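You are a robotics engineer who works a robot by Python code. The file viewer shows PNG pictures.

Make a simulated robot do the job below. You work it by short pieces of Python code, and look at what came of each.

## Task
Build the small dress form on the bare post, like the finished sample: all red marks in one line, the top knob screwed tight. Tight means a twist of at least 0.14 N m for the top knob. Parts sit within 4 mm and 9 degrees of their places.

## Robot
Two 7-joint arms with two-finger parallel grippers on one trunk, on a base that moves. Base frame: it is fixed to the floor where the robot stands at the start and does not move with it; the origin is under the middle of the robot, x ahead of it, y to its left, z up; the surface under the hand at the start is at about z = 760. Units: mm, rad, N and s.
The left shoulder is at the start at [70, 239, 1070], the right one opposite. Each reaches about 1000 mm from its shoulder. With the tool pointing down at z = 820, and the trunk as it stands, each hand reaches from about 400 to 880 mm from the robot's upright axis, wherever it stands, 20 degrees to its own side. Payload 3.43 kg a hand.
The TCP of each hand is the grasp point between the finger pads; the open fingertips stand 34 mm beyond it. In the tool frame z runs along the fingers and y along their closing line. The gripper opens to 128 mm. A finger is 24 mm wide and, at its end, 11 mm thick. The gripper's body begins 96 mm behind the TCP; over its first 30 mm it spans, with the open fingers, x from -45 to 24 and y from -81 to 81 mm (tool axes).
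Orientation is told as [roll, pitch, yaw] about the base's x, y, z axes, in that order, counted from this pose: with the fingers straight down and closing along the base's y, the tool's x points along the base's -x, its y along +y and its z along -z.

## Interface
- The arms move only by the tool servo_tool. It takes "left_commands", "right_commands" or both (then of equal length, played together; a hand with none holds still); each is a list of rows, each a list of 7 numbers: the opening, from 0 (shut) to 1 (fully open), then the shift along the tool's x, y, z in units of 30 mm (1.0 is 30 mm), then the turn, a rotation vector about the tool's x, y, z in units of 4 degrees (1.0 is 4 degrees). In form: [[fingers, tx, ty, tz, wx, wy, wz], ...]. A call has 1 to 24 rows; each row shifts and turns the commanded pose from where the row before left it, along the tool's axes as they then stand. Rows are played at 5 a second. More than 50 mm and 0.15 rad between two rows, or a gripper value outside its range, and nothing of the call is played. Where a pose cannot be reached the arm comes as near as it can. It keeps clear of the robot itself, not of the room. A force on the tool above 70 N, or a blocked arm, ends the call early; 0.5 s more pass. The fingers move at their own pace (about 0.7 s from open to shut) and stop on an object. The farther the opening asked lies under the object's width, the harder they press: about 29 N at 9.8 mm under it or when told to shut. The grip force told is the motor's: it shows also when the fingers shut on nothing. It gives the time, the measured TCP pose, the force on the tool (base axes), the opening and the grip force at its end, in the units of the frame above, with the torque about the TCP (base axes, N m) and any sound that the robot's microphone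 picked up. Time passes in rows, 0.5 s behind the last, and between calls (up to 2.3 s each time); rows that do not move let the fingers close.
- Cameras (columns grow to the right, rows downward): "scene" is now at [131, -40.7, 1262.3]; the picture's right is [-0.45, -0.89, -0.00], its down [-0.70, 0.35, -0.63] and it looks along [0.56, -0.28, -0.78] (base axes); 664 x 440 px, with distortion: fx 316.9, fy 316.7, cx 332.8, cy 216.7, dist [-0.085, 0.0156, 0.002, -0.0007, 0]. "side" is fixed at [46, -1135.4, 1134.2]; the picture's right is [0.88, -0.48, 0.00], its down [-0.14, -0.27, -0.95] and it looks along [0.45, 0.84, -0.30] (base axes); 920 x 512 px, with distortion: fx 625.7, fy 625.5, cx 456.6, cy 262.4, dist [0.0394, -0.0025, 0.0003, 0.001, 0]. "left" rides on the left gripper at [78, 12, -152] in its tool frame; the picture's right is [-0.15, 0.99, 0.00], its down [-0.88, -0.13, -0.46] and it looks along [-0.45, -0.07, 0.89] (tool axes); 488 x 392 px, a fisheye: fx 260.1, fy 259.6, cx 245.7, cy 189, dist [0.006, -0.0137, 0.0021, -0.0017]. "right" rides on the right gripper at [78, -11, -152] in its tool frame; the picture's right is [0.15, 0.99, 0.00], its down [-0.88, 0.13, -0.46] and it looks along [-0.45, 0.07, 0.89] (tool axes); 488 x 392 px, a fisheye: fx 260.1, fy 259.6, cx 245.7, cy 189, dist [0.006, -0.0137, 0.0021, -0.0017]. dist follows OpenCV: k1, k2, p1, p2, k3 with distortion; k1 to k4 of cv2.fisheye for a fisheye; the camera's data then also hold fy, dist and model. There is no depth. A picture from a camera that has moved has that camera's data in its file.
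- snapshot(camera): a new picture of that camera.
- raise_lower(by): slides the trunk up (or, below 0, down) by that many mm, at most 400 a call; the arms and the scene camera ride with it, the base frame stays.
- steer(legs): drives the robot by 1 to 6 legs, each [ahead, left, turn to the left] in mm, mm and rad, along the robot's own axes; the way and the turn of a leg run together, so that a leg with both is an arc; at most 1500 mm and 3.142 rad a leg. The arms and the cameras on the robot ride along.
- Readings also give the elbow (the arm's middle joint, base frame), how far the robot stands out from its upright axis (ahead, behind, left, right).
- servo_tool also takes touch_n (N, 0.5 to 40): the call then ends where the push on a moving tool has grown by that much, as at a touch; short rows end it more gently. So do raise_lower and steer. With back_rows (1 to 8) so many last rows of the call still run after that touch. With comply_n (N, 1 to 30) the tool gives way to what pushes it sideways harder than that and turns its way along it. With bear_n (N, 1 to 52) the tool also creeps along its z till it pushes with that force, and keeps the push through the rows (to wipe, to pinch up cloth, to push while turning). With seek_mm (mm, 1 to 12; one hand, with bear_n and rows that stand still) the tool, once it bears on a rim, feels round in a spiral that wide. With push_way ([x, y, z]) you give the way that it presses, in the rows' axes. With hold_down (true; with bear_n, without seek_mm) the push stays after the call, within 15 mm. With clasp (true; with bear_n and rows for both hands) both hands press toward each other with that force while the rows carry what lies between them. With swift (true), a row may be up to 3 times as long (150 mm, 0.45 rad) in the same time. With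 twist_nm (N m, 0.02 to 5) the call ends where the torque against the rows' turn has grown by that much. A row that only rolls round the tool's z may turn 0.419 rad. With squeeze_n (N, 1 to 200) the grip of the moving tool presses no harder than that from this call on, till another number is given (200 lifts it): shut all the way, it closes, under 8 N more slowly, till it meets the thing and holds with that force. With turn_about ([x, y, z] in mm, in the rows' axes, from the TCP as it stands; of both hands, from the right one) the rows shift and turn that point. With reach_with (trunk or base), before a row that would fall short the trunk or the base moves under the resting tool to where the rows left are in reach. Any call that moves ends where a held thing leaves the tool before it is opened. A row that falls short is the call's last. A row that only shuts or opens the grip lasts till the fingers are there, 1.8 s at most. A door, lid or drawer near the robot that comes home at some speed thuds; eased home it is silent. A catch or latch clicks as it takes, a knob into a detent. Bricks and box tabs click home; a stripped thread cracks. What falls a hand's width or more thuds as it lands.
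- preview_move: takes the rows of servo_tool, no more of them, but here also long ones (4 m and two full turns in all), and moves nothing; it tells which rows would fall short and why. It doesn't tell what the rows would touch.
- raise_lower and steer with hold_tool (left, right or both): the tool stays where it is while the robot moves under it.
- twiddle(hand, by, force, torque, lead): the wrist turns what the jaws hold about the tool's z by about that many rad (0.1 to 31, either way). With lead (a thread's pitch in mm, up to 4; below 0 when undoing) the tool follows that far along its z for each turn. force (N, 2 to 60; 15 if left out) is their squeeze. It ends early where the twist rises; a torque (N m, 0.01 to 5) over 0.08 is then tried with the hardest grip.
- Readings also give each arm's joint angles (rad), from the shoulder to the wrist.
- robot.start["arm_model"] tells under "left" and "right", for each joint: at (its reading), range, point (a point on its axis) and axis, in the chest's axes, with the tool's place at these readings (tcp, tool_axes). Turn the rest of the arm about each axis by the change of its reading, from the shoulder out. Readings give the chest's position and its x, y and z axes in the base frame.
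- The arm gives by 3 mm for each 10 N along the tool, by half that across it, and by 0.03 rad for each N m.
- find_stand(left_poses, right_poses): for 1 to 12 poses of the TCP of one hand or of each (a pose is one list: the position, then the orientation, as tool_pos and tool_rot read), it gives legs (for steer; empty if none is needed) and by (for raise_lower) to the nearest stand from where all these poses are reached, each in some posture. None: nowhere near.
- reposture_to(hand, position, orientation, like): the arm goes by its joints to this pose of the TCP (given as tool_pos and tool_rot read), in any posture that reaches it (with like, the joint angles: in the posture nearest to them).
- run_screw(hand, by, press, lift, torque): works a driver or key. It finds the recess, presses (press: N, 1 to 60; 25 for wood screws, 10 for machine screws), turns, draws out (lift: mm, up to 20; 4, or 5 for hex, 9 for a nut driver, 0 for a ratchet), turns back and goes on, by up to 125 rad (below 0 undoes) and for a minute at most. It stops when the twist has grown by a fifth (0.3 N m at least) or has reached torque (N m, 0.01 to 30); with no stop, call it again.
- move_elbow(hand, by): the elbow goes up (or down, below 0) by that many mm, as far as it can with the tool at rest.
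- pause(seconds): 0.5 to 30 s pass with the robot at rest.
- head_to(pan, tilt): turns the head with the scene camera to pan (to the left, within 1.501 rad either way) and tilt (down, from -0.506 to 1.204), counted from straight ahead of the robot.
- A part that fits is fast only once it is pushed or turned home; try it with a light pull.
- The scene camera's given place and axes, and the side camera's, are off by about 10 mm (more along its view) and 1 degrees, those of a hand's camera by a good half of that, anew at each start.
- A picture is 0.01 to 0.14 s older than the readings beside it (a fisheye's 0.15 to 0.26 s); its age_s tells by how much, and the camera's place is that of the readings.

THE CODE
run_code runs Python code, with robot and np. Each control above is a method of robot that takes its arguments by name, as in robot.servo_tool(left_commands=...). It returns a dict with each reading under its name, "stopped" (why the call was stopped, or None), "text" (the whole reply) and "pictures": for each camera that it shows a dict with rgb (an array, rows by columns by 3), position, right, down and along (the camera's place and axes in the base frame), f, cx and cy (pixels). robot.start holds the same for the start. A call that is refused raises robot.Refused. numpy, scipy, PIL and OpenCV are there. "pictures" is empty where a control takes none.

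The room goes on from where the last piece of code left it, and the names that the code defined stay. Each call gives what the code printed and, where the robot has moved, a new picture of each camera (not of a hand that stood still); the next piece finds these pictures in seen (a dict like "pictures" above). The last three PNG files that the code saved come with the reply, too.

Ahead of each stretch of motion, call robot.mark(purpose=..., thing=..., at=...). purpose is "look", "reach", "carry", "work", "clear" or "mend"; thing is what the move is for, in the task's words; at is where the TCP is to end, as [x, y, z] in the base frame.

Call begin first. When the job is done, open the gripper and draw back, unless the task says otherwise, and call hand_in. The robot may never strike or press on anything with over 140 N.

Request:
begin()

```text
The code runs in /workdir/runs/start0.
time_s: 0.0
left_tool_pos: [647.6, -35.3, 1075.5]
left_tool_rot: [0.001, 0.001, 0.0]
left_ft_force: [-0.3, -0.2, -0.2]
left_ft_torque: [-0.02, -0.02, 0.01]
left_finger_gap: 128.0
left_gripper_force: 0.1
left_joint angles: [1.841, 0.068, -1.312, 1.141, -1.429, 1.927, -2.007]
left_elbow: [480.6, 239.1, 1193.5]
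right_tool_pos: [404.5, -452.4, 1042.0]
right_tool_rot: [0.002, 0.002, -0.001]
right_ft_force: [0.0, 0.5, 0.2]
right_ft_torque: [0.01, 0.02, -0.02]
right_finger_gap: 127.9
right_gripper_force: 0.0
right_joint angles: [-0.038, 2.026, 0.323, 2.1, -1.044, 1.562, -2.531]
right_elbow: [108.2, -618.1, 1265.1]
trunk travel left (down, up): [-550.0, 390.0]
robot x, y, heading: [-0.0, -0.4, 0.005]
stands out: [701.0, 299.0, 316.0, 709.0]
chest position: [4.0, -2.9, 1069.2]
chest axes: [[1.0, 0.0, -0.0035], [0.0, 1.0, 0.0019], [0.0035, -0.0019, 1.0]]
head pan, tilt: [-0.464, 0.89]
at 0 s; pictures: scene, right, left, side
```

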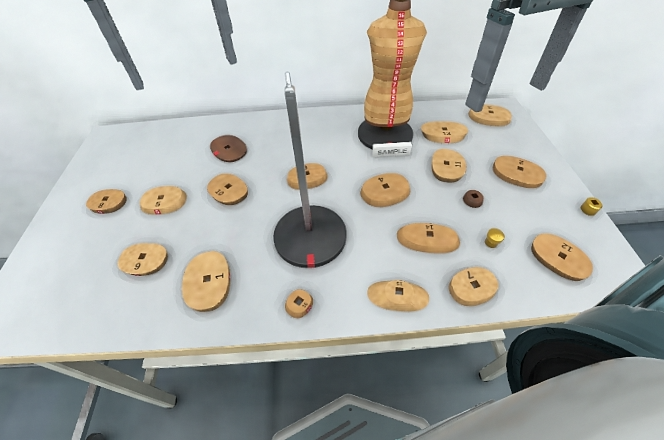

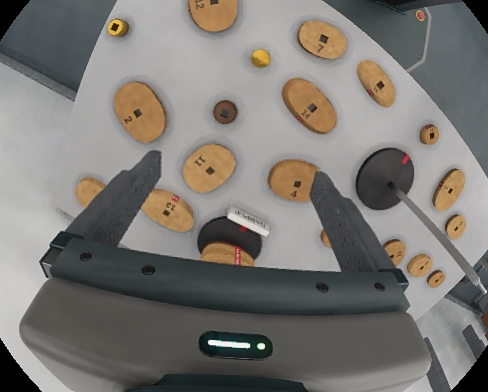

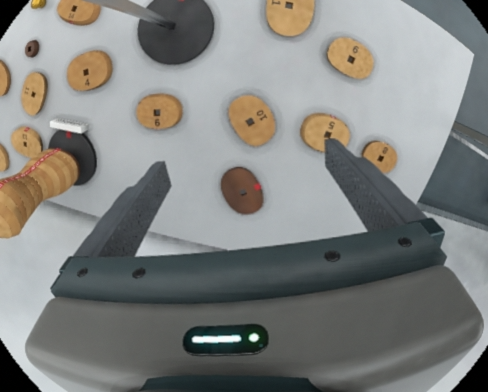

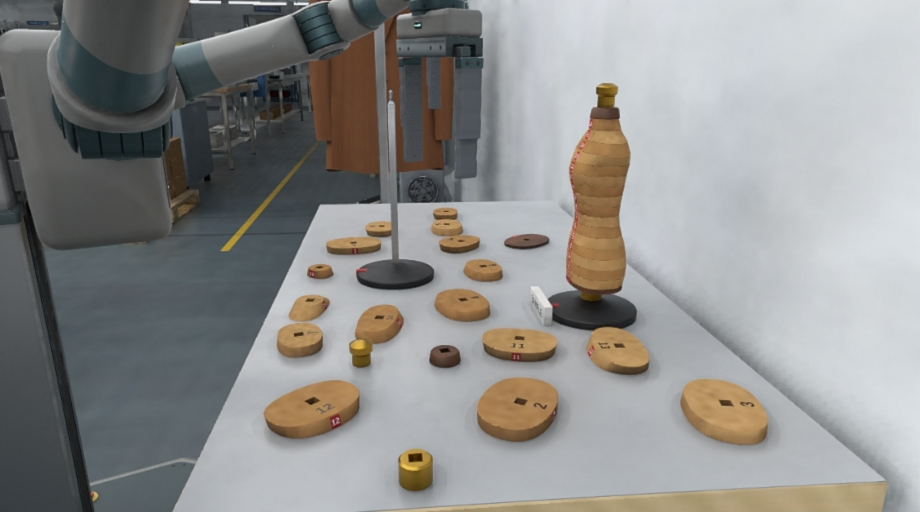

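```python
import numpy as np, cv2
from PIL import Image
S=robot.start
print([k for k in S.keys()])
for k,p in S['pictures'].items():
    print(k,{a:(b if a!='rgb' else b.shape) for a,b in p.items()})
print(S['arm_model'])
def save(img,name,box=None,sc=3):
    if box is not None:
        x0,y0,x1,y1=box; img=img[y0:y1,x0:x1]
    im=cv2.resize(np.ascontiguousarray(img),None,fx=sc,fy=sc,interpolation=cv2.INTER_CUBIC)
    Image.fromarray(im).save(name)
P0=S['pictures']
save(P0['scene']['rgb'],'a.png',(60,0,664,340),3)
save(P0['side']['rgb'],'b.png',(240,60,800,512),3)
save(P0['side']['rgb'],'c.png',(520,70,680,340),6)
```

```text
['stopped', 'text', 'time_s', 'left_tool_pos', 'left_tool_rot', 'left_ft_force', 'left_ft_torque', 'left_finger_gap', 'left_gripper_force', 'left_joint angles', 'left_elbow', 'right_tool_pos', 'right_tool_rot', 'right_ft_force', 'right_ft_torque', 'right_finger_gap', 'right_gripper_force', 'right_joint angles', 'right_elbow', 'trunk travel left (down, up)', 'robot x, y, heading', 'stands out', 'chest position', 'chest axes', 'head pan, tilt', 'pictures', 'arm_model']
scene {'position': array([ 131. ,  -40.7, 1262.3]), 'right': array([-4.472e-01, -8.944e-01, -2.000e-04]), 'down': array([-0.6974,  0.3488, -0.6261]), 'along': array([ 0.5601, -0.2799, -0.7797]), 'f': 316.9, 'cx': 332.8, 'cy': 216.7, 'fy': 316.7, 'dist': array([-0.085 ,  0.0156,  0.002 , -0.0007,  0.    ]), 'model': 'radial', 'age_s': 0.033, 'rgb': (440, 664, 3)}
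right {'position': array([ 327.3, -464.6, 1192.5]), 'right': array([-0.1479,  0.989 ,  0.002 ]), 'down': array([0.8806, 0.1307, 0.4554]), 'along': array([ 0.45  ,  0.0692, -0.8903]), 'f': 260.1, 'cx': 245.7, 'cy': 189.0, 'fy': 259.6, 'dist': array([ 0.006 , -0.0137,  0.0021, -0.0017]), 'model': 'fisheye', 'age_s': 0.242, 'rgb': (392, 488, 3)}
left {'position': array([ 570. ,  -24.7, 1228.3]), 'right': array([0.1461, 0.9892, 0.001 ]), 'down': array([ 0.8808, -0.1306,  0.455 ]), 'along': array([ 0.4503, -0.0656, -0.8904]), 'f': 260.1, 'cx': 245.7, 'cy': 189.0, 'fy': 259.6, 'dist': array([ 0.006 , -0.0137,  0.0021, -0.0017]), 'model': 'fisheye', 'age_s': 0.183, 'rgb': (392, 488, 3)}
side {'position': array([   46. , -1135.4,  1134.2]), 'right': array([ 0.8794, -0.476 ,  0.    ]), 'down': array([-0.1442, -0.2664, -0.953 ]), 'along': array([ 0.4537,  0.8381, -0.3029]), 'f': 625.7, 'cx': 456.6, 'cy': 262.4, 'fy': 625.5, 'dist': array([ 0.0394, -0.0025,  0.0003,  0.001 ,  0.    ]), 'model': 'radial', 'age_s': 0.058, 'rgb': (512, 920, 3)}
{'left': {'at': [1.84115, 0.06824, -1.31319, 1.14214, -1.4303, 1.92649, -2.0073], 'range': [[-1.15192, 2.96706], [-0.40143, 2.56563], [-2.56563, 2.56563], [0.03491, 2.51327], [-2.86234, 2.86234], [-2.00713, 2.00713], [-3.00197, 3.00197]], 'point': [[66.2, 165.4, 0.3], [66.2, 241.5, 0.1], [189.7, 250.4, 34.8], [477.5, 239.5, 124.3], [548.6, 163.2, 166.8], [638.8, -31.0, 247.6], [639.1, -31.1, 192.6]], 'axis': [[0.0, -1.0, 0.0019], [-0.2705, 0.0019, 0.9627], [-0.9605, -0.0688, -0.2698], [0.2783, -0.2559, -0.9258], [-0.3943, 0.8485, -0.3531], [0.9062, 0.4229, 0.0043], [-0.0061, 0.0029, 1.0]], 'slides': [False, False, False, False, False, False, False], 'tcp': [640.2, -31.6, 11.6], 'tool_axes': [[-1.0, -0.0002, -0.0061], [-0.0002, 1.0, -0.0029], [0.0061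, -0.0029, -1.0]]}, 'right': {'at': [-0.03875, 2.0258, 0.32289, 2.09928, -1.04406, 1.5619, -2.53125], 'range': [[-1.15192, 2.96706], [-0.40143, 2.56563], [-2.56563, 2.56563], [0.03491, 2.51327], [-2.86234, 2.86234], [-2.00713, 2.00713], [-3.00197, 3.00197]], 'point': [[66.2, -161.2, 0.9], [66.2, -237.4, 1.1], [68.2, -352.7, 57.7], [104.1, -617.2, 198.2], [208.6, -578.5, 214.1], [396.1, -447.3, 212.9], [396.4, -447.4, 157.9]], 'axis': [[0.0, -1.0, 0.0019], [-0.9994, 0.0001, 0.0353], [0.0155, -0.8974, 0.441], [-0.287, 0.4185, 0.8617], [0.8194, 0.5733, -0.0055], [-0.5733, 0.8193, -0.0054], [0.0059, -0.0025, -1.0]], 'slides': [False, False, False, False, False, False, False], 'tcp': [397.5, -447.8, -23.1], 'tool_axes': [[-1.0, -0.0003, -0.0059], [-0.0002, 1.0, -0.0025], [0.0059, -0.0025, -1.0]]}}
at 0 s; pictures: a.png, b.png, c.png
```

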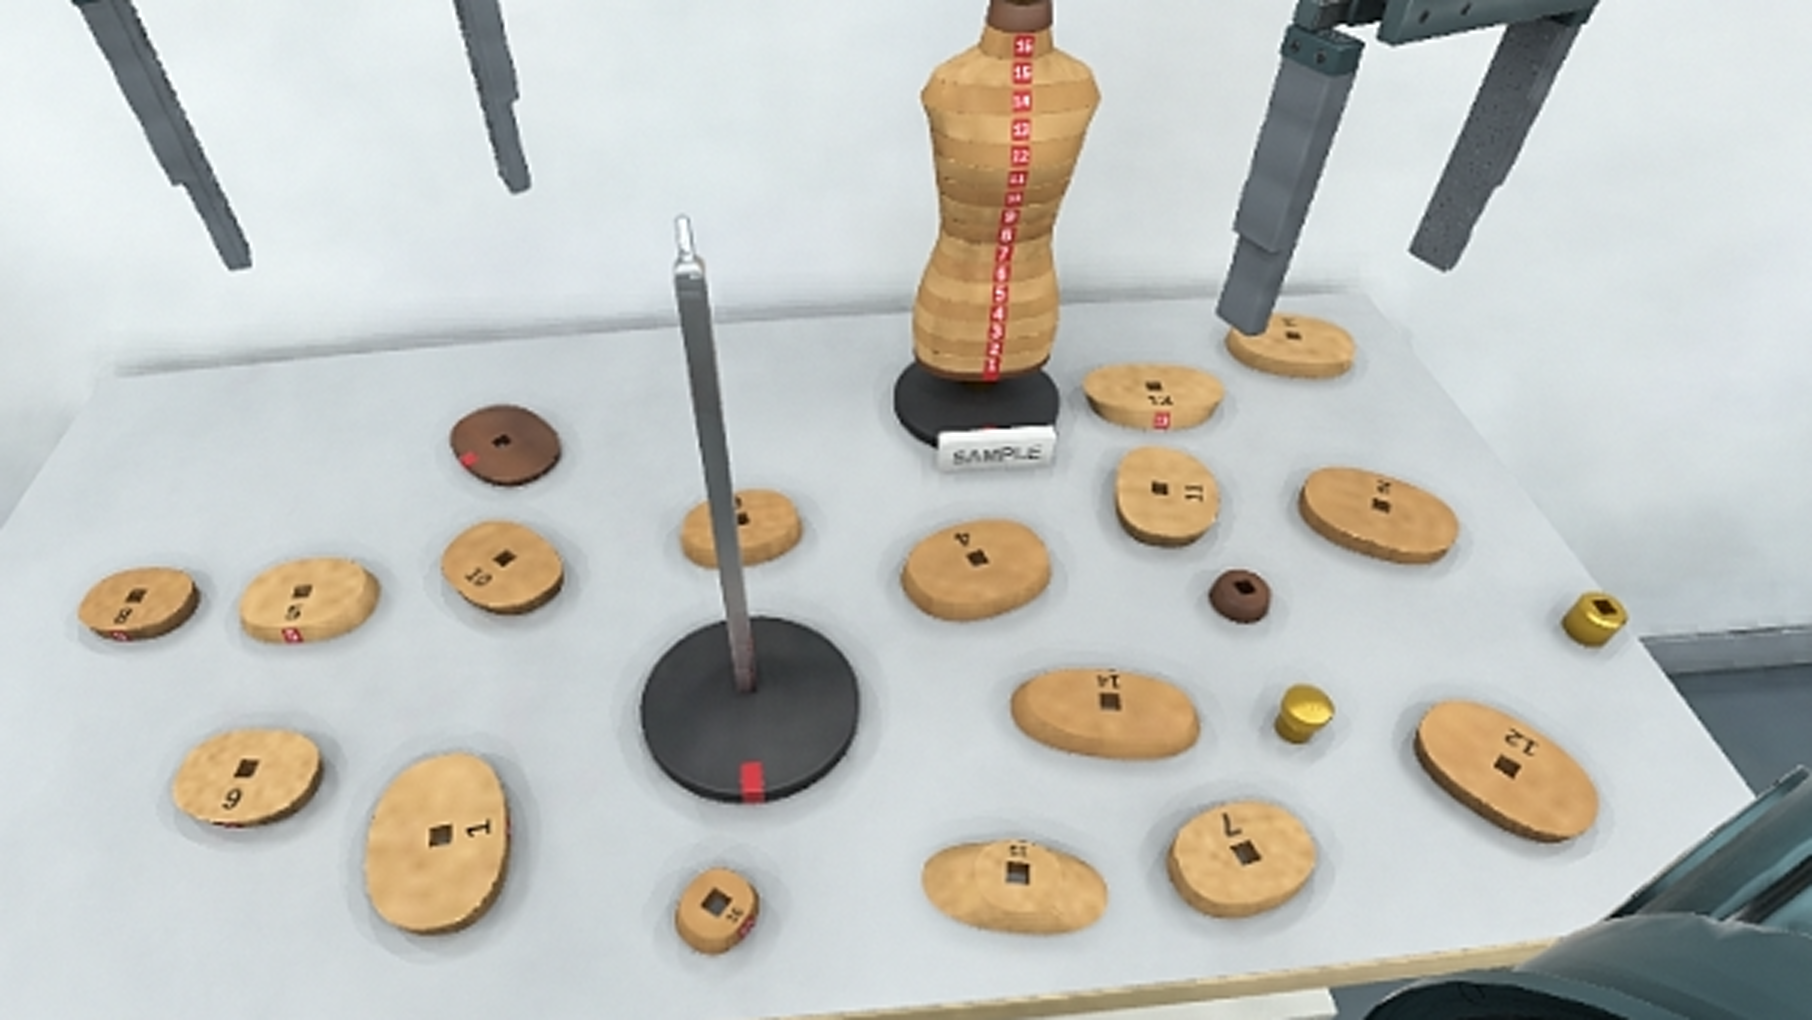

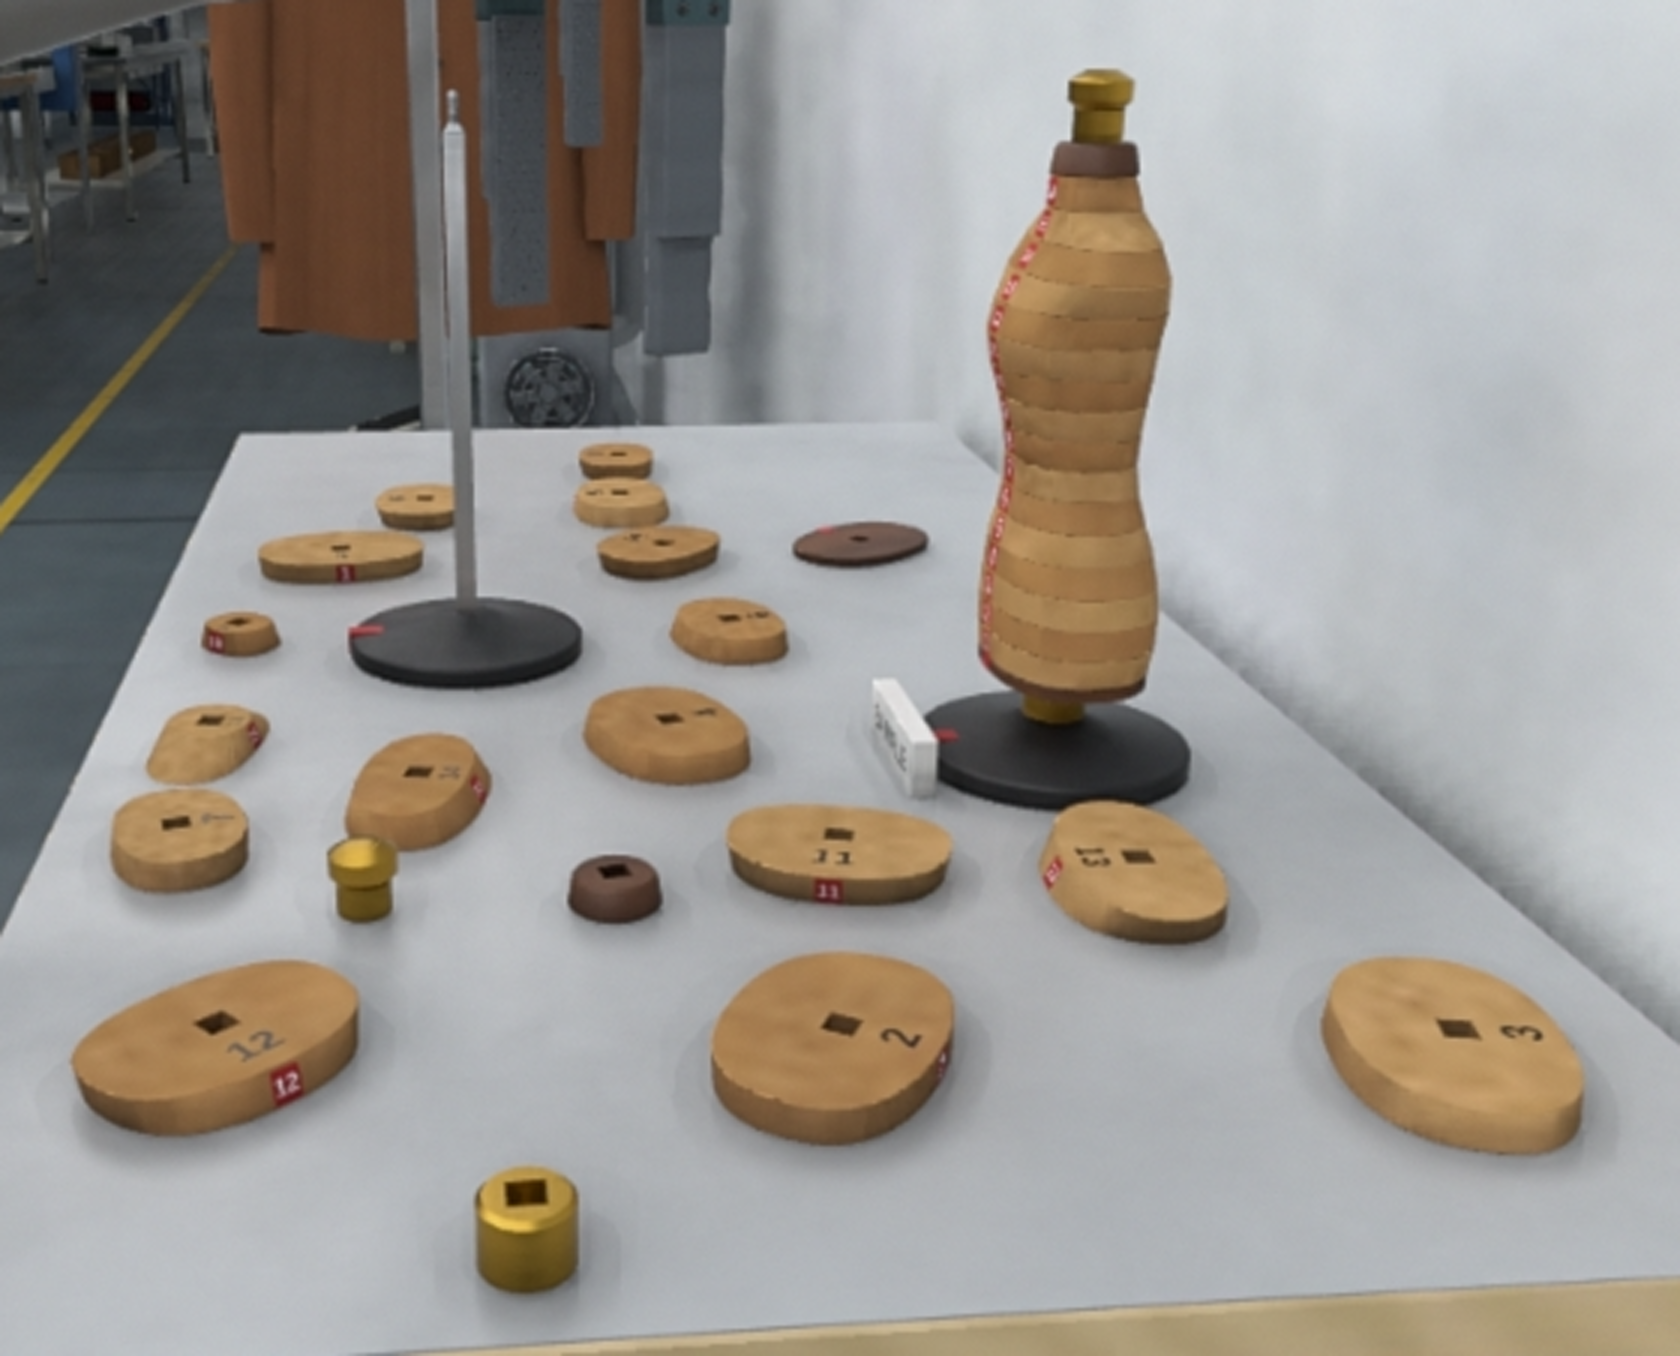

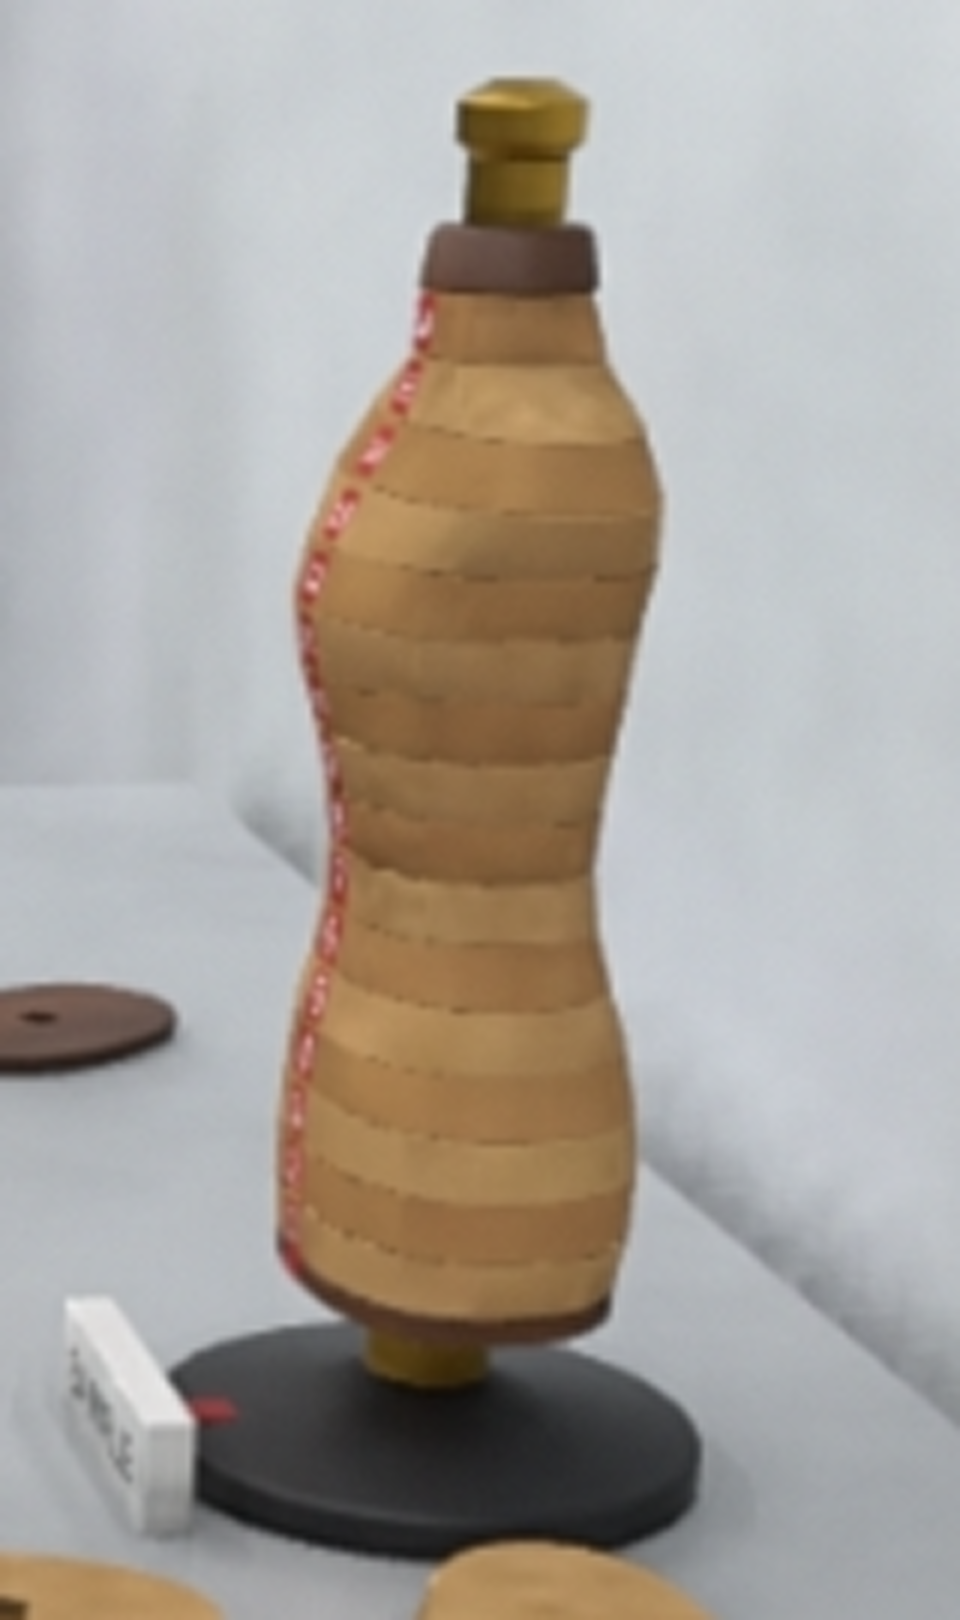

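```python
import time
from scipy.spatial.transform import Rotation as Rot
from scipy.optimize import least_squares
def camR(c):
    R=np.array([c['right'],c['down'],c['along']],float).T
    u,_,vt=np.linalg.svd(R); return u@vt
def proj(c,X):
    X=np.atleast_2d(np.array(X,float)); q=(X-c['position'])@camR(c)
    d=c['dist']
    if c['model']=='fisheye':
        r=np.hypot(q[:,0],q[:,1])+1e-12; th=np.arctan2(r,q[:,2])
        td=th*(1+d[0]*th**2+d[1]*th**4+d[2]*th**6+d[3]*th**8)
        x=q[:,0]/r*td; y=q[:,1]/r*td
    else:
        a=q[:,0]/q[:,2]; b=q[:,1]/q[:,2]; r2=a*a+b*b
        k=1+d[0]*r2+d[1]*r2**2+d[4]*r2**3
        x=a*k+2*d[2]*a*b+d[3]*(r2+2*a*a); y=b*k+d[2]*(r2+2*b*b)+2*d[3]*a*b
    return np.stack([c['f']*x+c['cx'],c['fy']*y+c['cy']],1)
def rays(c,uv):
    uv=np.atleast_2d(np.array(uv,float)); d=c['dist']
    x=(uv[:,0]-c['cx'])/c['f']; y=(uv[:,1]-c['cy'])/c['fy']
    if c['model']=='fisheye':
        td=np.hypot(x,y)+1e-12; th=td.copy()
        for _ in range(20): th=td/(1+d[0]*th**2+d[1]*th**4+d[2]*th**6+d[3]*th**8)
        q=np.stack([x/td*np.sin(th),y/td*np.sin(th),np.cos(th)],1)
    else:
        a=x.copy(); b=y.copy()
        for _ in range(30):
            r2=a*a+b*b; k=1+d[0]*r2+d[1]*r2**2+d[4]*r2**3
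            a,b=(x-2*d[2]*a*b-d[3]*(r2+2*a*a))/k,(y-d[2]*(r2+2*b*b)-2*d[3]*a*b)/k
        q=np.stack([a,b,np.ones_like(a)],1); q/=np.linalg.norm(q,axis=1)[:,None]
    return q@camR(c).T
def onz(c,uv,z):
    r=rays(c,uv); t=(z-c['position'][2])/r[:,2]
    return c['position']+r*t[:,None]
def tri(obs):
    A=np.zeros((3,3)); b=np.zeros(3)
    for c,uv in obs:
        r=rays(c,uv)[0]; M=np.eye(3)-np.outer(r,r); A+=M; b+=M@c['position']
    return np.linalg.solve(A,b)
def un(u,v,x0,y0,sc): return ((u+.5)/sc-.5+x0,(v+.5)/sc-.5+y0)
sc_={'8':(136,596),'5':(302,592),'10':(505,558),'plate':(501,441),'6':(742,519),'9':(246,768),'1':(441,835),'16':(716,903),'15':(1018,873),'7':(1245,853),'14':(1110,702),'4':(977,558),'11':(1160,489),'13':(1154,386),'3':(1293,335),'2':(1381,505),'12':(1507,766),'cap':(1244,587),'collar':(1604,607),'tip':(683,217),'foot':(745,685)}
sd_={'8':(618,454),'5':(620,492),'10':(663,542),'plate':(859,538),'6':(729,618),'9':(425,498),'1':(340,548),'16':(238,622),'15':(210,720),'7':(176,822),'14':(418,772),'4':(668,718),'11':(839,834),'13':(1138,857),'3':(1458,1029),'2':(841,1024),'12':(216,1022),'cap':(614,871),'collar':(526,1192),'tip':(452,91),'foot':(466,608)}
OB={}
for k in sc_:
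    a=un(*sc_[k],60,0,3); b=un(*sd_[k],240,60,3)
    OB[k]={'scene':a,'side':b}
    X=tri([(P0['scene'],a),(P0['side'],b)])
    print(k,X.round(1),(proj(P0['scene'],X)[0]-a).round(1),(proj(P0['side'],X)[0]-b).round(1))
save(P0['right']['rgb'],'a.png',(40,0,488,300),4)
save(P0['left']['rgb'],'b.png',(0,0,448,260),4)
```

```text
8 [734.9 196.3 788.3] [-0.3 -1. ] [-0.5  0.7]
5 [679.8  85.3 788.4] [-0.1 -0.4] [-0.2  0.3]
10 [643.2 -51.  789. ] [0.1 0.4] [ 0.3 -0.3]
plate [784.  -81.6 780.7] [0.1 0.4] [ 0.3 -0.4]
6 [ 600.6 -214.   789.1] [0.3 1.5] [ 1.2 -1.4]
9 [543.4 135.4 789.9] [0.  0.2] [ 0.1 -0.1]
1 [444.5  37.8 790. ] [0.3 1.3] [ 0.9 -0.6]
16 [338.9 -84.7 789.3] [0.6 2. ] [ 1.6 -0.9]
15 [ 280.3 -236.6  789.5] [1.  2.7] [ 2.7 -1.3]
7 [ 231.7 -355.8  789.9] [1.4 2.8] [ 3.5 -1.5]
14 [ 348.9 -350.4  789.6] [0.9 2.6] [ 3. -2.]
4 [ 489.4 -342.6  789.7] [0.5 2.4] [ 2.4 -2.3]
11 [ 487.7 -503.8  790.4] [0.5 2.7] [ 3.2 -3.4]
13 [ 589.9 -582.4  790.5] [0.3 3. ] [ 3.6 -4.4]
3 [ 592.4 -745.1  792.4] [0.2 3.7] [ 5.6 -7.1]
2 [ 396.9 -642.9  792.6] [0.9 3.5] [ 5.5 -5.1]
12 [ 198.4 -539.4  792.1] [1.8 2.9] [ 5.2 -2.3]
cap [ 382.7 -491.5  790.8] [0.9 3.1] [ 4.1 -3.3]
collar [ 248.1 -698.   804.2] [1.7 3.4] [ 7.3 -4.7]
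tip [ 457.8 -147.9 1093.4] [0.1 1.4] [ 0.4 -0.8]
foot [ 455.9 -153.6  800. ] [0.4 1.7] [ 1.3 -1.1]
at 0 s; pictures: a.png, b.png
```

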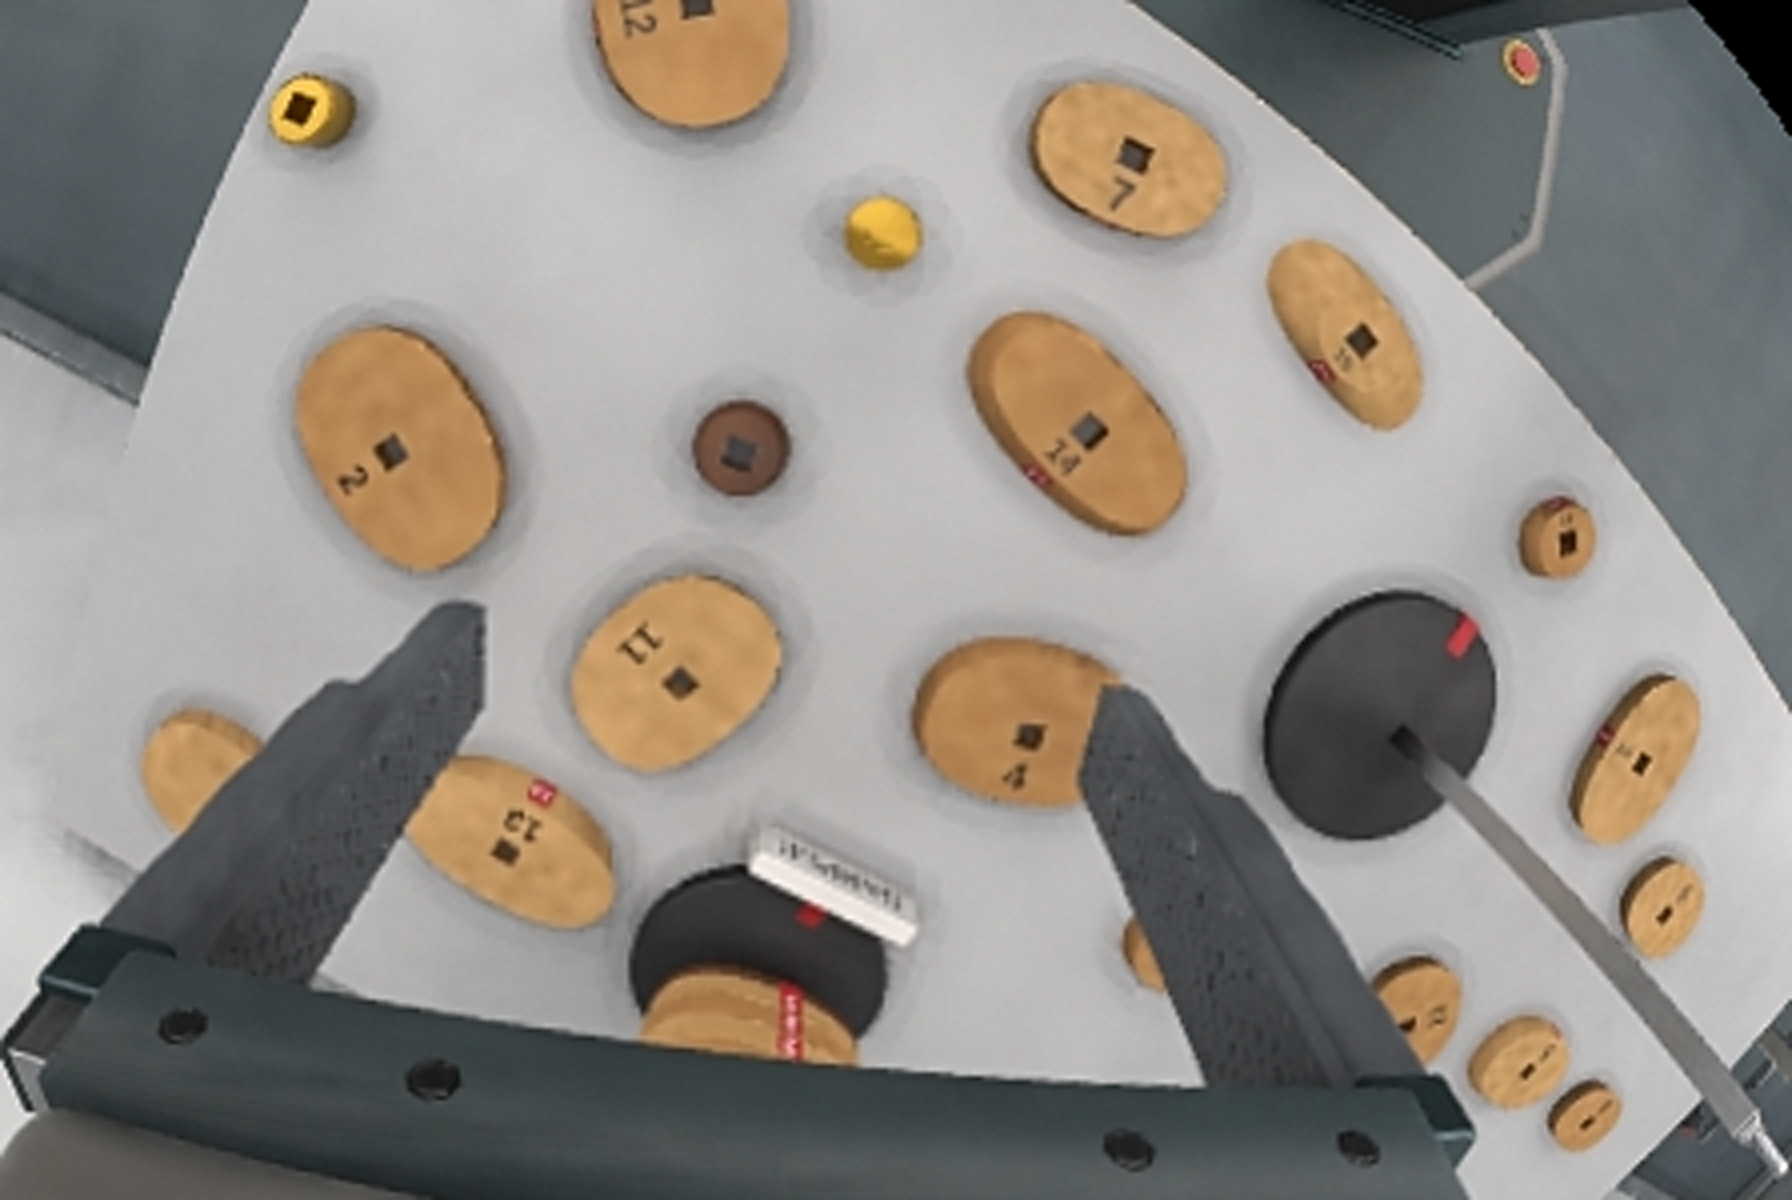

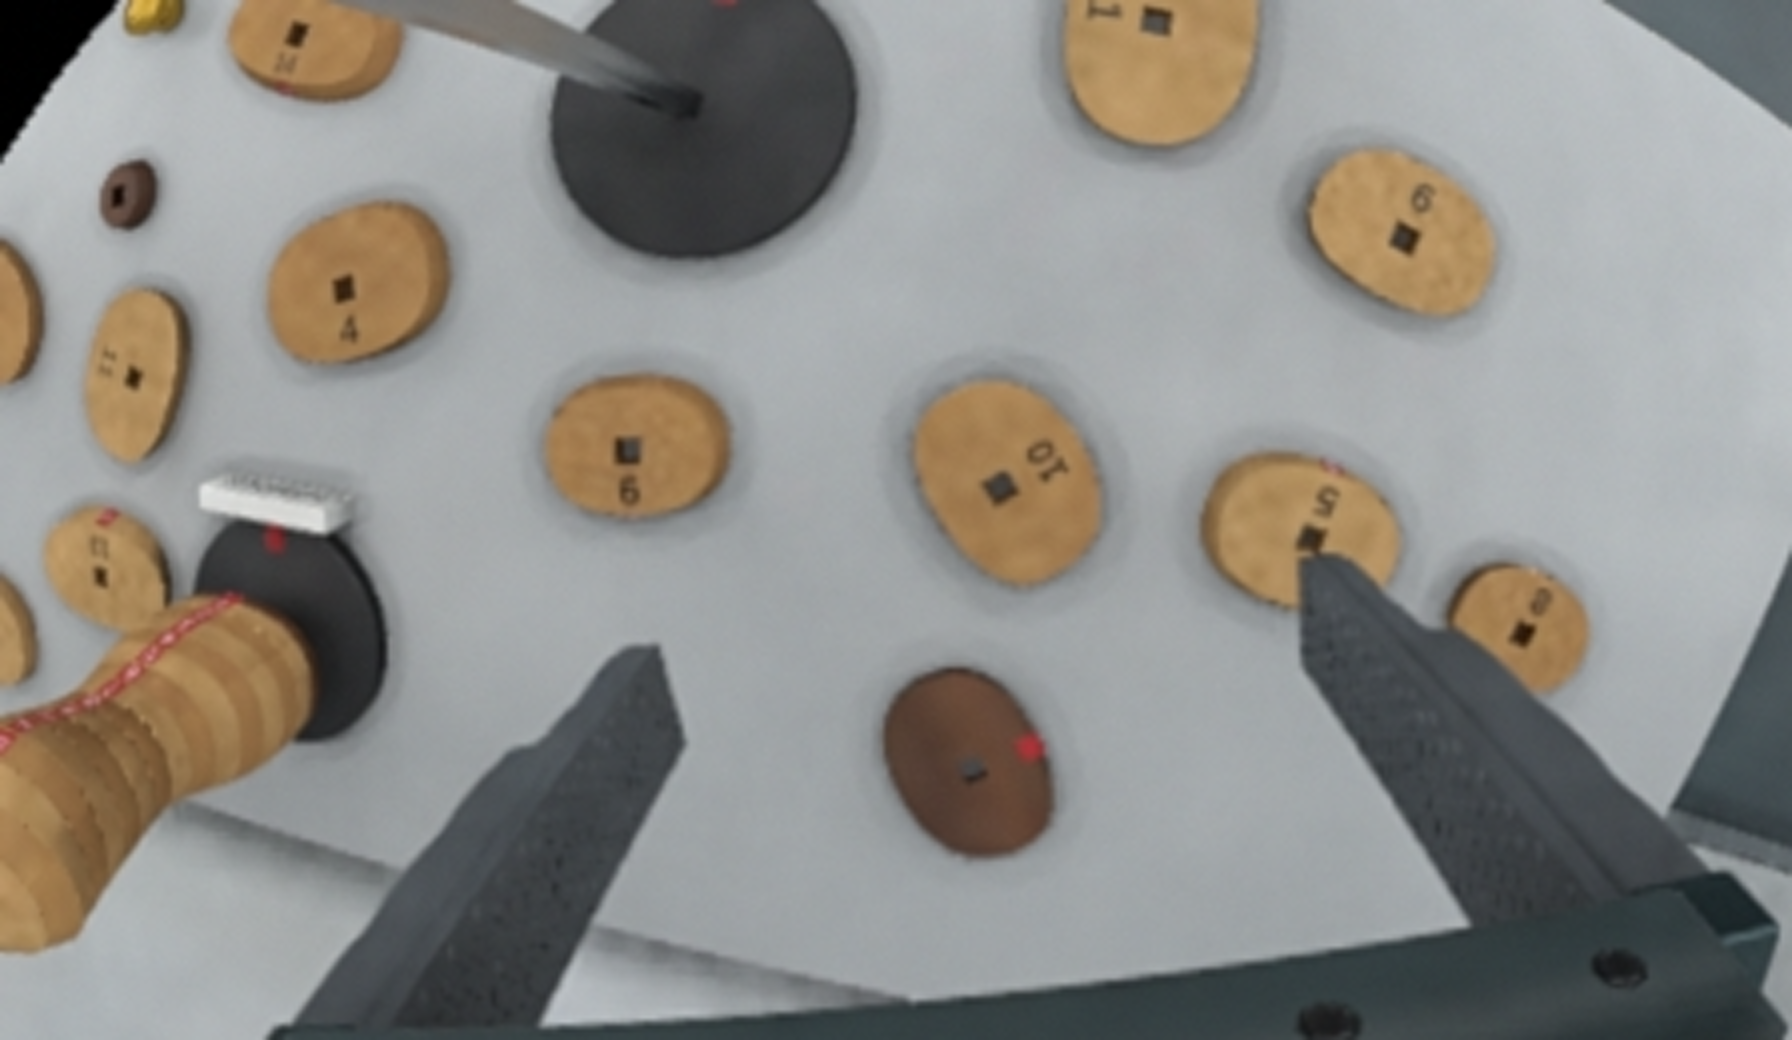

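```python
rt_={'12':(697,6),'collar':(299,108),'7':(1135,156),'15':(1361,341),'14':(1089,432),'cap':(739,454),'2':(391,453),'11':(680,684),'4':(1029,738),'13':(505,852),'16':(1568,542),'1':(1641,763),'9':(1664,914),'5':(1528,1071),'8':(1587,1122),'tip':(1787,1172)}
lf_={'14':(297,36),'cap':(118,196),'4':(344,289),'11':(133,377),'13':(101,577),'6':(628,450),'10':(1000,487),'plate':(973,769),'8':(1523,634),'9':(1404,239),'1':(1157,20)}
for k,v in rt_.items(): OB[k]['right']=un(*v,40,0,4)
for k,v in lf_.items(): OB[k]['left']=un(*v,0,0,4)
del OB['12']['right']
def refine_dark(img,uv,r):
    # sub-pixel centroid of the dark blob near uv (uses red channel)
    sc=8; x0=int(round(uv[0]))-r; y0=int(round(uv[1]))-r
    if x0<0 or y0<0: return uv
    p=img[y0:y0+2*r+1,x0:x0+2*r+1,0].astype(np.float32)
    p=cv2.resize(p,None,fx=sc,fy=sc,interpolation=cv2.INTER_CUBIC)
    c=(int((uv[0]-x0+.5)*sc),int((uv[1]-y0+.5)*sc))
    lo=np.median(p[c[1]-4:c[1]+5,c[0]-6:c[0]+7]); hi=np.percentile(p,65)
    m=(p<(lo+hi)/2+0.1*(hi-lo)).astype(np.uint8)
    n,l=cv2.connectedComponents(m); k=l[c[1],c[0]]
    if k==0: return uv
    ys,xs=np.nonzero(l==k)
    return ((xs.mean()+.5)/sc-.5+x0,(ys.mean()+.5)/sc-.5+y0)
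OB2={}
for k in OB:
    OB2[k]={}
    for cn,uv in OB[k].items():
        if k in('tip','foot','cap','plate','collar'): OB2[k][cn]=uv; continue
        u2=refine_dark(P0[cn]['rgb'],uv,9 if cn=='side' else 6)
        d=np.hypot(u2[0]-uv[0],u2[1]-uv[1])
        if d>0.8: print('kept',k,cn,d); u2=uv
        OB2[k][cn]=u2
def adj(c,e):
    c=dict(c); R=Rot.from_rotvec(e[3:]).as_matrix()@camR(c)
    c['position']=c['position']+e[:3]; c['right'],c['down'],c['along']=R.T
    return c
names=[k for k in OB2 if k!='foot']; cams=['scene','side','left','right']
X0=np.array([tri([(P0[c],OB2[k][c]) for c in OB2[k]]) for k in names])
sl=[i for i,k in enumerate(names) if k.isdigit()]
def res(p):
    E=p[:24].reshape(4,6); X=p[25:].reshape(-1,3); r=[]
    C={cn:adj(P0[cn],E[i]) for i,cn in enumerate(cams)}
    for i,k in enumerate(names):
        for cn,uv in OB2[k].items(): r+=list((proj(C[cn],X[i])[0]-uv)/(0.25 if k.isdigit() else 0.6))
    for i,cn in enumerate(cams):
        s=1 if i<2 else 0.55
        r+=list(E[i,:3]/(7*s))+list(E[i,3:]/(0.012*s))
    r+=list((X[sl,2]-p[24])/0.2)
    return np.array(r)
sol=least_squares(res,np.r_[np.zeros(24),780,X0.ravel()],x_scale='jac')
E=sol.x[:24].reshape(4,6); XB=dict(zip(names,sol.x[25:].reshape(-1,3)))
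print('ztop',sol.x[24],'rms',np.sqrt(np.mean(sol.fun**2)))
for i,cn in enumerate(cams): print(cn,E[i,:3].round(1),np.degrees(E[i,3:]).round(2))
C0={cn:adj(P0[cn],E[i]) for i,cn in enumerate(cams)}
for k in names: print(k,XB[k].round(1),[ (cn,(proj(C0[cn],XB[k])[0]-uv).round(1).tolist()) for cn,uv in OB2[k].items()])
```

```text
kept 6 scene 3.3172301892903935
ztop 767.9576961668921 rms 0.46126229181838896
scene [ 7.6  7.5 -9.6] [ 1.39 -0.48 -0.44]
side [10.1 -4.7 -8.2] [-0.28 -0.16 -0.34]
left [ 1.7 -2.7 -0.1] [-0.35 -0.27  0.46]
right [-7.1  1.8  5.5] [ 0.32  0.21 -0.16]
8 [774.1 221.7 767.9] [('scene', [-0.0, -0.1]), ('side', [-0.1, -0.0]), ('right', [-0.0, 0.0]), ('left', [-0.0, -0.0])]
5 [714.2 105.2 768. ] [('scene', [0.0, 0.0]), ('side', [-0.0, 0.0]), ('right', [0.0, 0.0])]
10 [673.7 -36.1 768. ] [('scene', [0.2, -0.1]), ('side', [-0.0, 0.1]), ('left', [0.2, 0.0])]
plate [817.1 -69.2 760.9] [('scene', [0.2, -0.0]), ('side', [-0.1, -0.0]), ('left', [0.1, 0.1])]
6 [ 627.2 -203.4  768. ] [('scene', [-0.3, 0.0]), ('side', [0.1, 0.1]), ('left', [-0.2, -0.1])]
9 [574.6 159.1 767.9] [('scene', [0.0, -0.0]), ('side', [-0.0, -0.0]), ('right', [-0.1, 0.0]), ('left', [0.0, -0.0])]
1 [470.8  57.9 767.9] [('scene', [0.0, 0.2]), ('side', [0.1, -0.2]), ('right', [0.1, 0.0]), ('left', [-0.1, 0.1])]
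16 [360. -69. 768.] [('scene', [0.1, 0.0]), ('side', [0.0, 0.0]), ('right', [0.1, 0.1])]
15 [ 298.3 -223.3  767.9] [('scene', [0.0, 0.0]), ('side', [0.0, -0.0]), ('right', [0.0, -0.0])]
7 [ 247.2 -343.2  768. ] [('scene', [-0.1, -0.0]), ('side', [-0.0, -0.0]), ('right', [-0.1, -0.1])]
14 [ 367.5 -339.7  768. ] [('scene', [-0.0, 0.0]), ('side', [0.1, -0.0]), ('right', [0.0, -0.1]), ('left', [-0.0, -0.0])]
4 [ 511.3 -334.5  768. ] [('scene', [0.1, -0.0]), ('side', [0.1, -0.0]), ('right', [0.0, -0.0]), ('left', [0.1, -0.1])]
11 [ 507.8 -497.3  768. ] [('scene', [0.1, 0.0]), ('side', [-0.0, 0.0]), ('right', [0.0, 0.1]), ('left', [0.1, 0.1])]
13 [ 611.4 -578.6  767.9] [('scene', [0.1, -0.0]), ('side', [-0.1, 0.0]), ('right', [0.0, 0.1]), ('left', [0.0, 0.1])]
3 [ 613.  -744.1  767.9] [('scene', [0.1, 0.1]), ('side', [0.0, -0.1])]
2 [ 414.7 -636.3  768. ] [('scene', [-0.1, 0.0]), ('side', [0.0, -0.0]), ('right', [-0.0, -0.1])]
12 [ 212.5 -526.1  768. ] [('scene', [-0.1, -0.0]), ('side', [-0.0, 0.1])]
cap [ 400.8 -483.   767.9] [('scene', [-0.0, 0.0]), ('side', [0.1, -0.0]), ('right', [0.1, -0.1]), ('left', [-0.1, -0.1])]
collar [ 262.8 -687.4  778.1] [('scene', [-0.1, -0.0]), ('side', [-0.0, 0.0]), ('right', [-0.1, -0.1])]
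tip [ 478.  -142.5 1080. ] [('scene', [-0.2, -0.4]), ('side', [-0.4, -0.2]), ('right', [-0.6, -0.5])]
at 0 s; pictures: none, as the robot has not moved
```

```python
def topview(c,cen,z,half=70,res_=0.25,ang=0.0):
    # image up = base +x (turned by ang), image left = base +y
    n=int(2*half/res_); g=(np.arange(n)+.5)*res_-half
    U,V=np.meshgrid(g,g); a=-V; b=-U
    X=np.stack([cen[0]+a*np.cos(ang)-b*np.sin(ang),cen[1]+a*np.sin(ang)+b*np.cos(ang),np.full_like(U,z)],-1).reshape(-1,3)
    uv=proj(c,X).reshape(n,n,2).astype(np.float32)
    return cv2.remap(np.ascontiguousarray(c['rgb']),uv[...,0],uv[...,1],cv2.INTER_CUBIC)
def grid(ims,nc):
    ims=list(ims)
    while len(ims)%nc: ims.append(np.zeros_like(ims[0]))
    return np.vstack([np.hstack(ims[i:i+nc]) for i in range(0,len(ims),nc)])
best={'collar':'right','plate':'left','1':'scene','2':'right','3':'side','4':'left','5':'scene','6':'left','7':'right','8':'left','9':'left','10':'left','11':'right','12':'scene','13':'side','14':'right','15':'right','16':'scene','cap':'right'}
ims=[]
for k,cn in best.items():
    im=topview(C0[cn],XB[k],XB[k][2],70,0.4).copy()
    for t in range(-60,61,10):
        p=int((t+70)/0.4); cv2.line(im,(p,0),(p,6 if t else 14),(0,0,255),1); cv2.line(im,(0,p),(6 if t else 14,p),(0,0,255),1)
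    cv2.putText(im,k,(10,30),0,0.8,(255,0,0),2); ims.append(im)
Image.fromarray(grid(ims,5)).save('a.png')
Image.fromarray(topview(C0['scene'],(520,-250),753,650,0.9)).save('b.png')
```

```text
at 0 s; pictures: a.png, b.png
```

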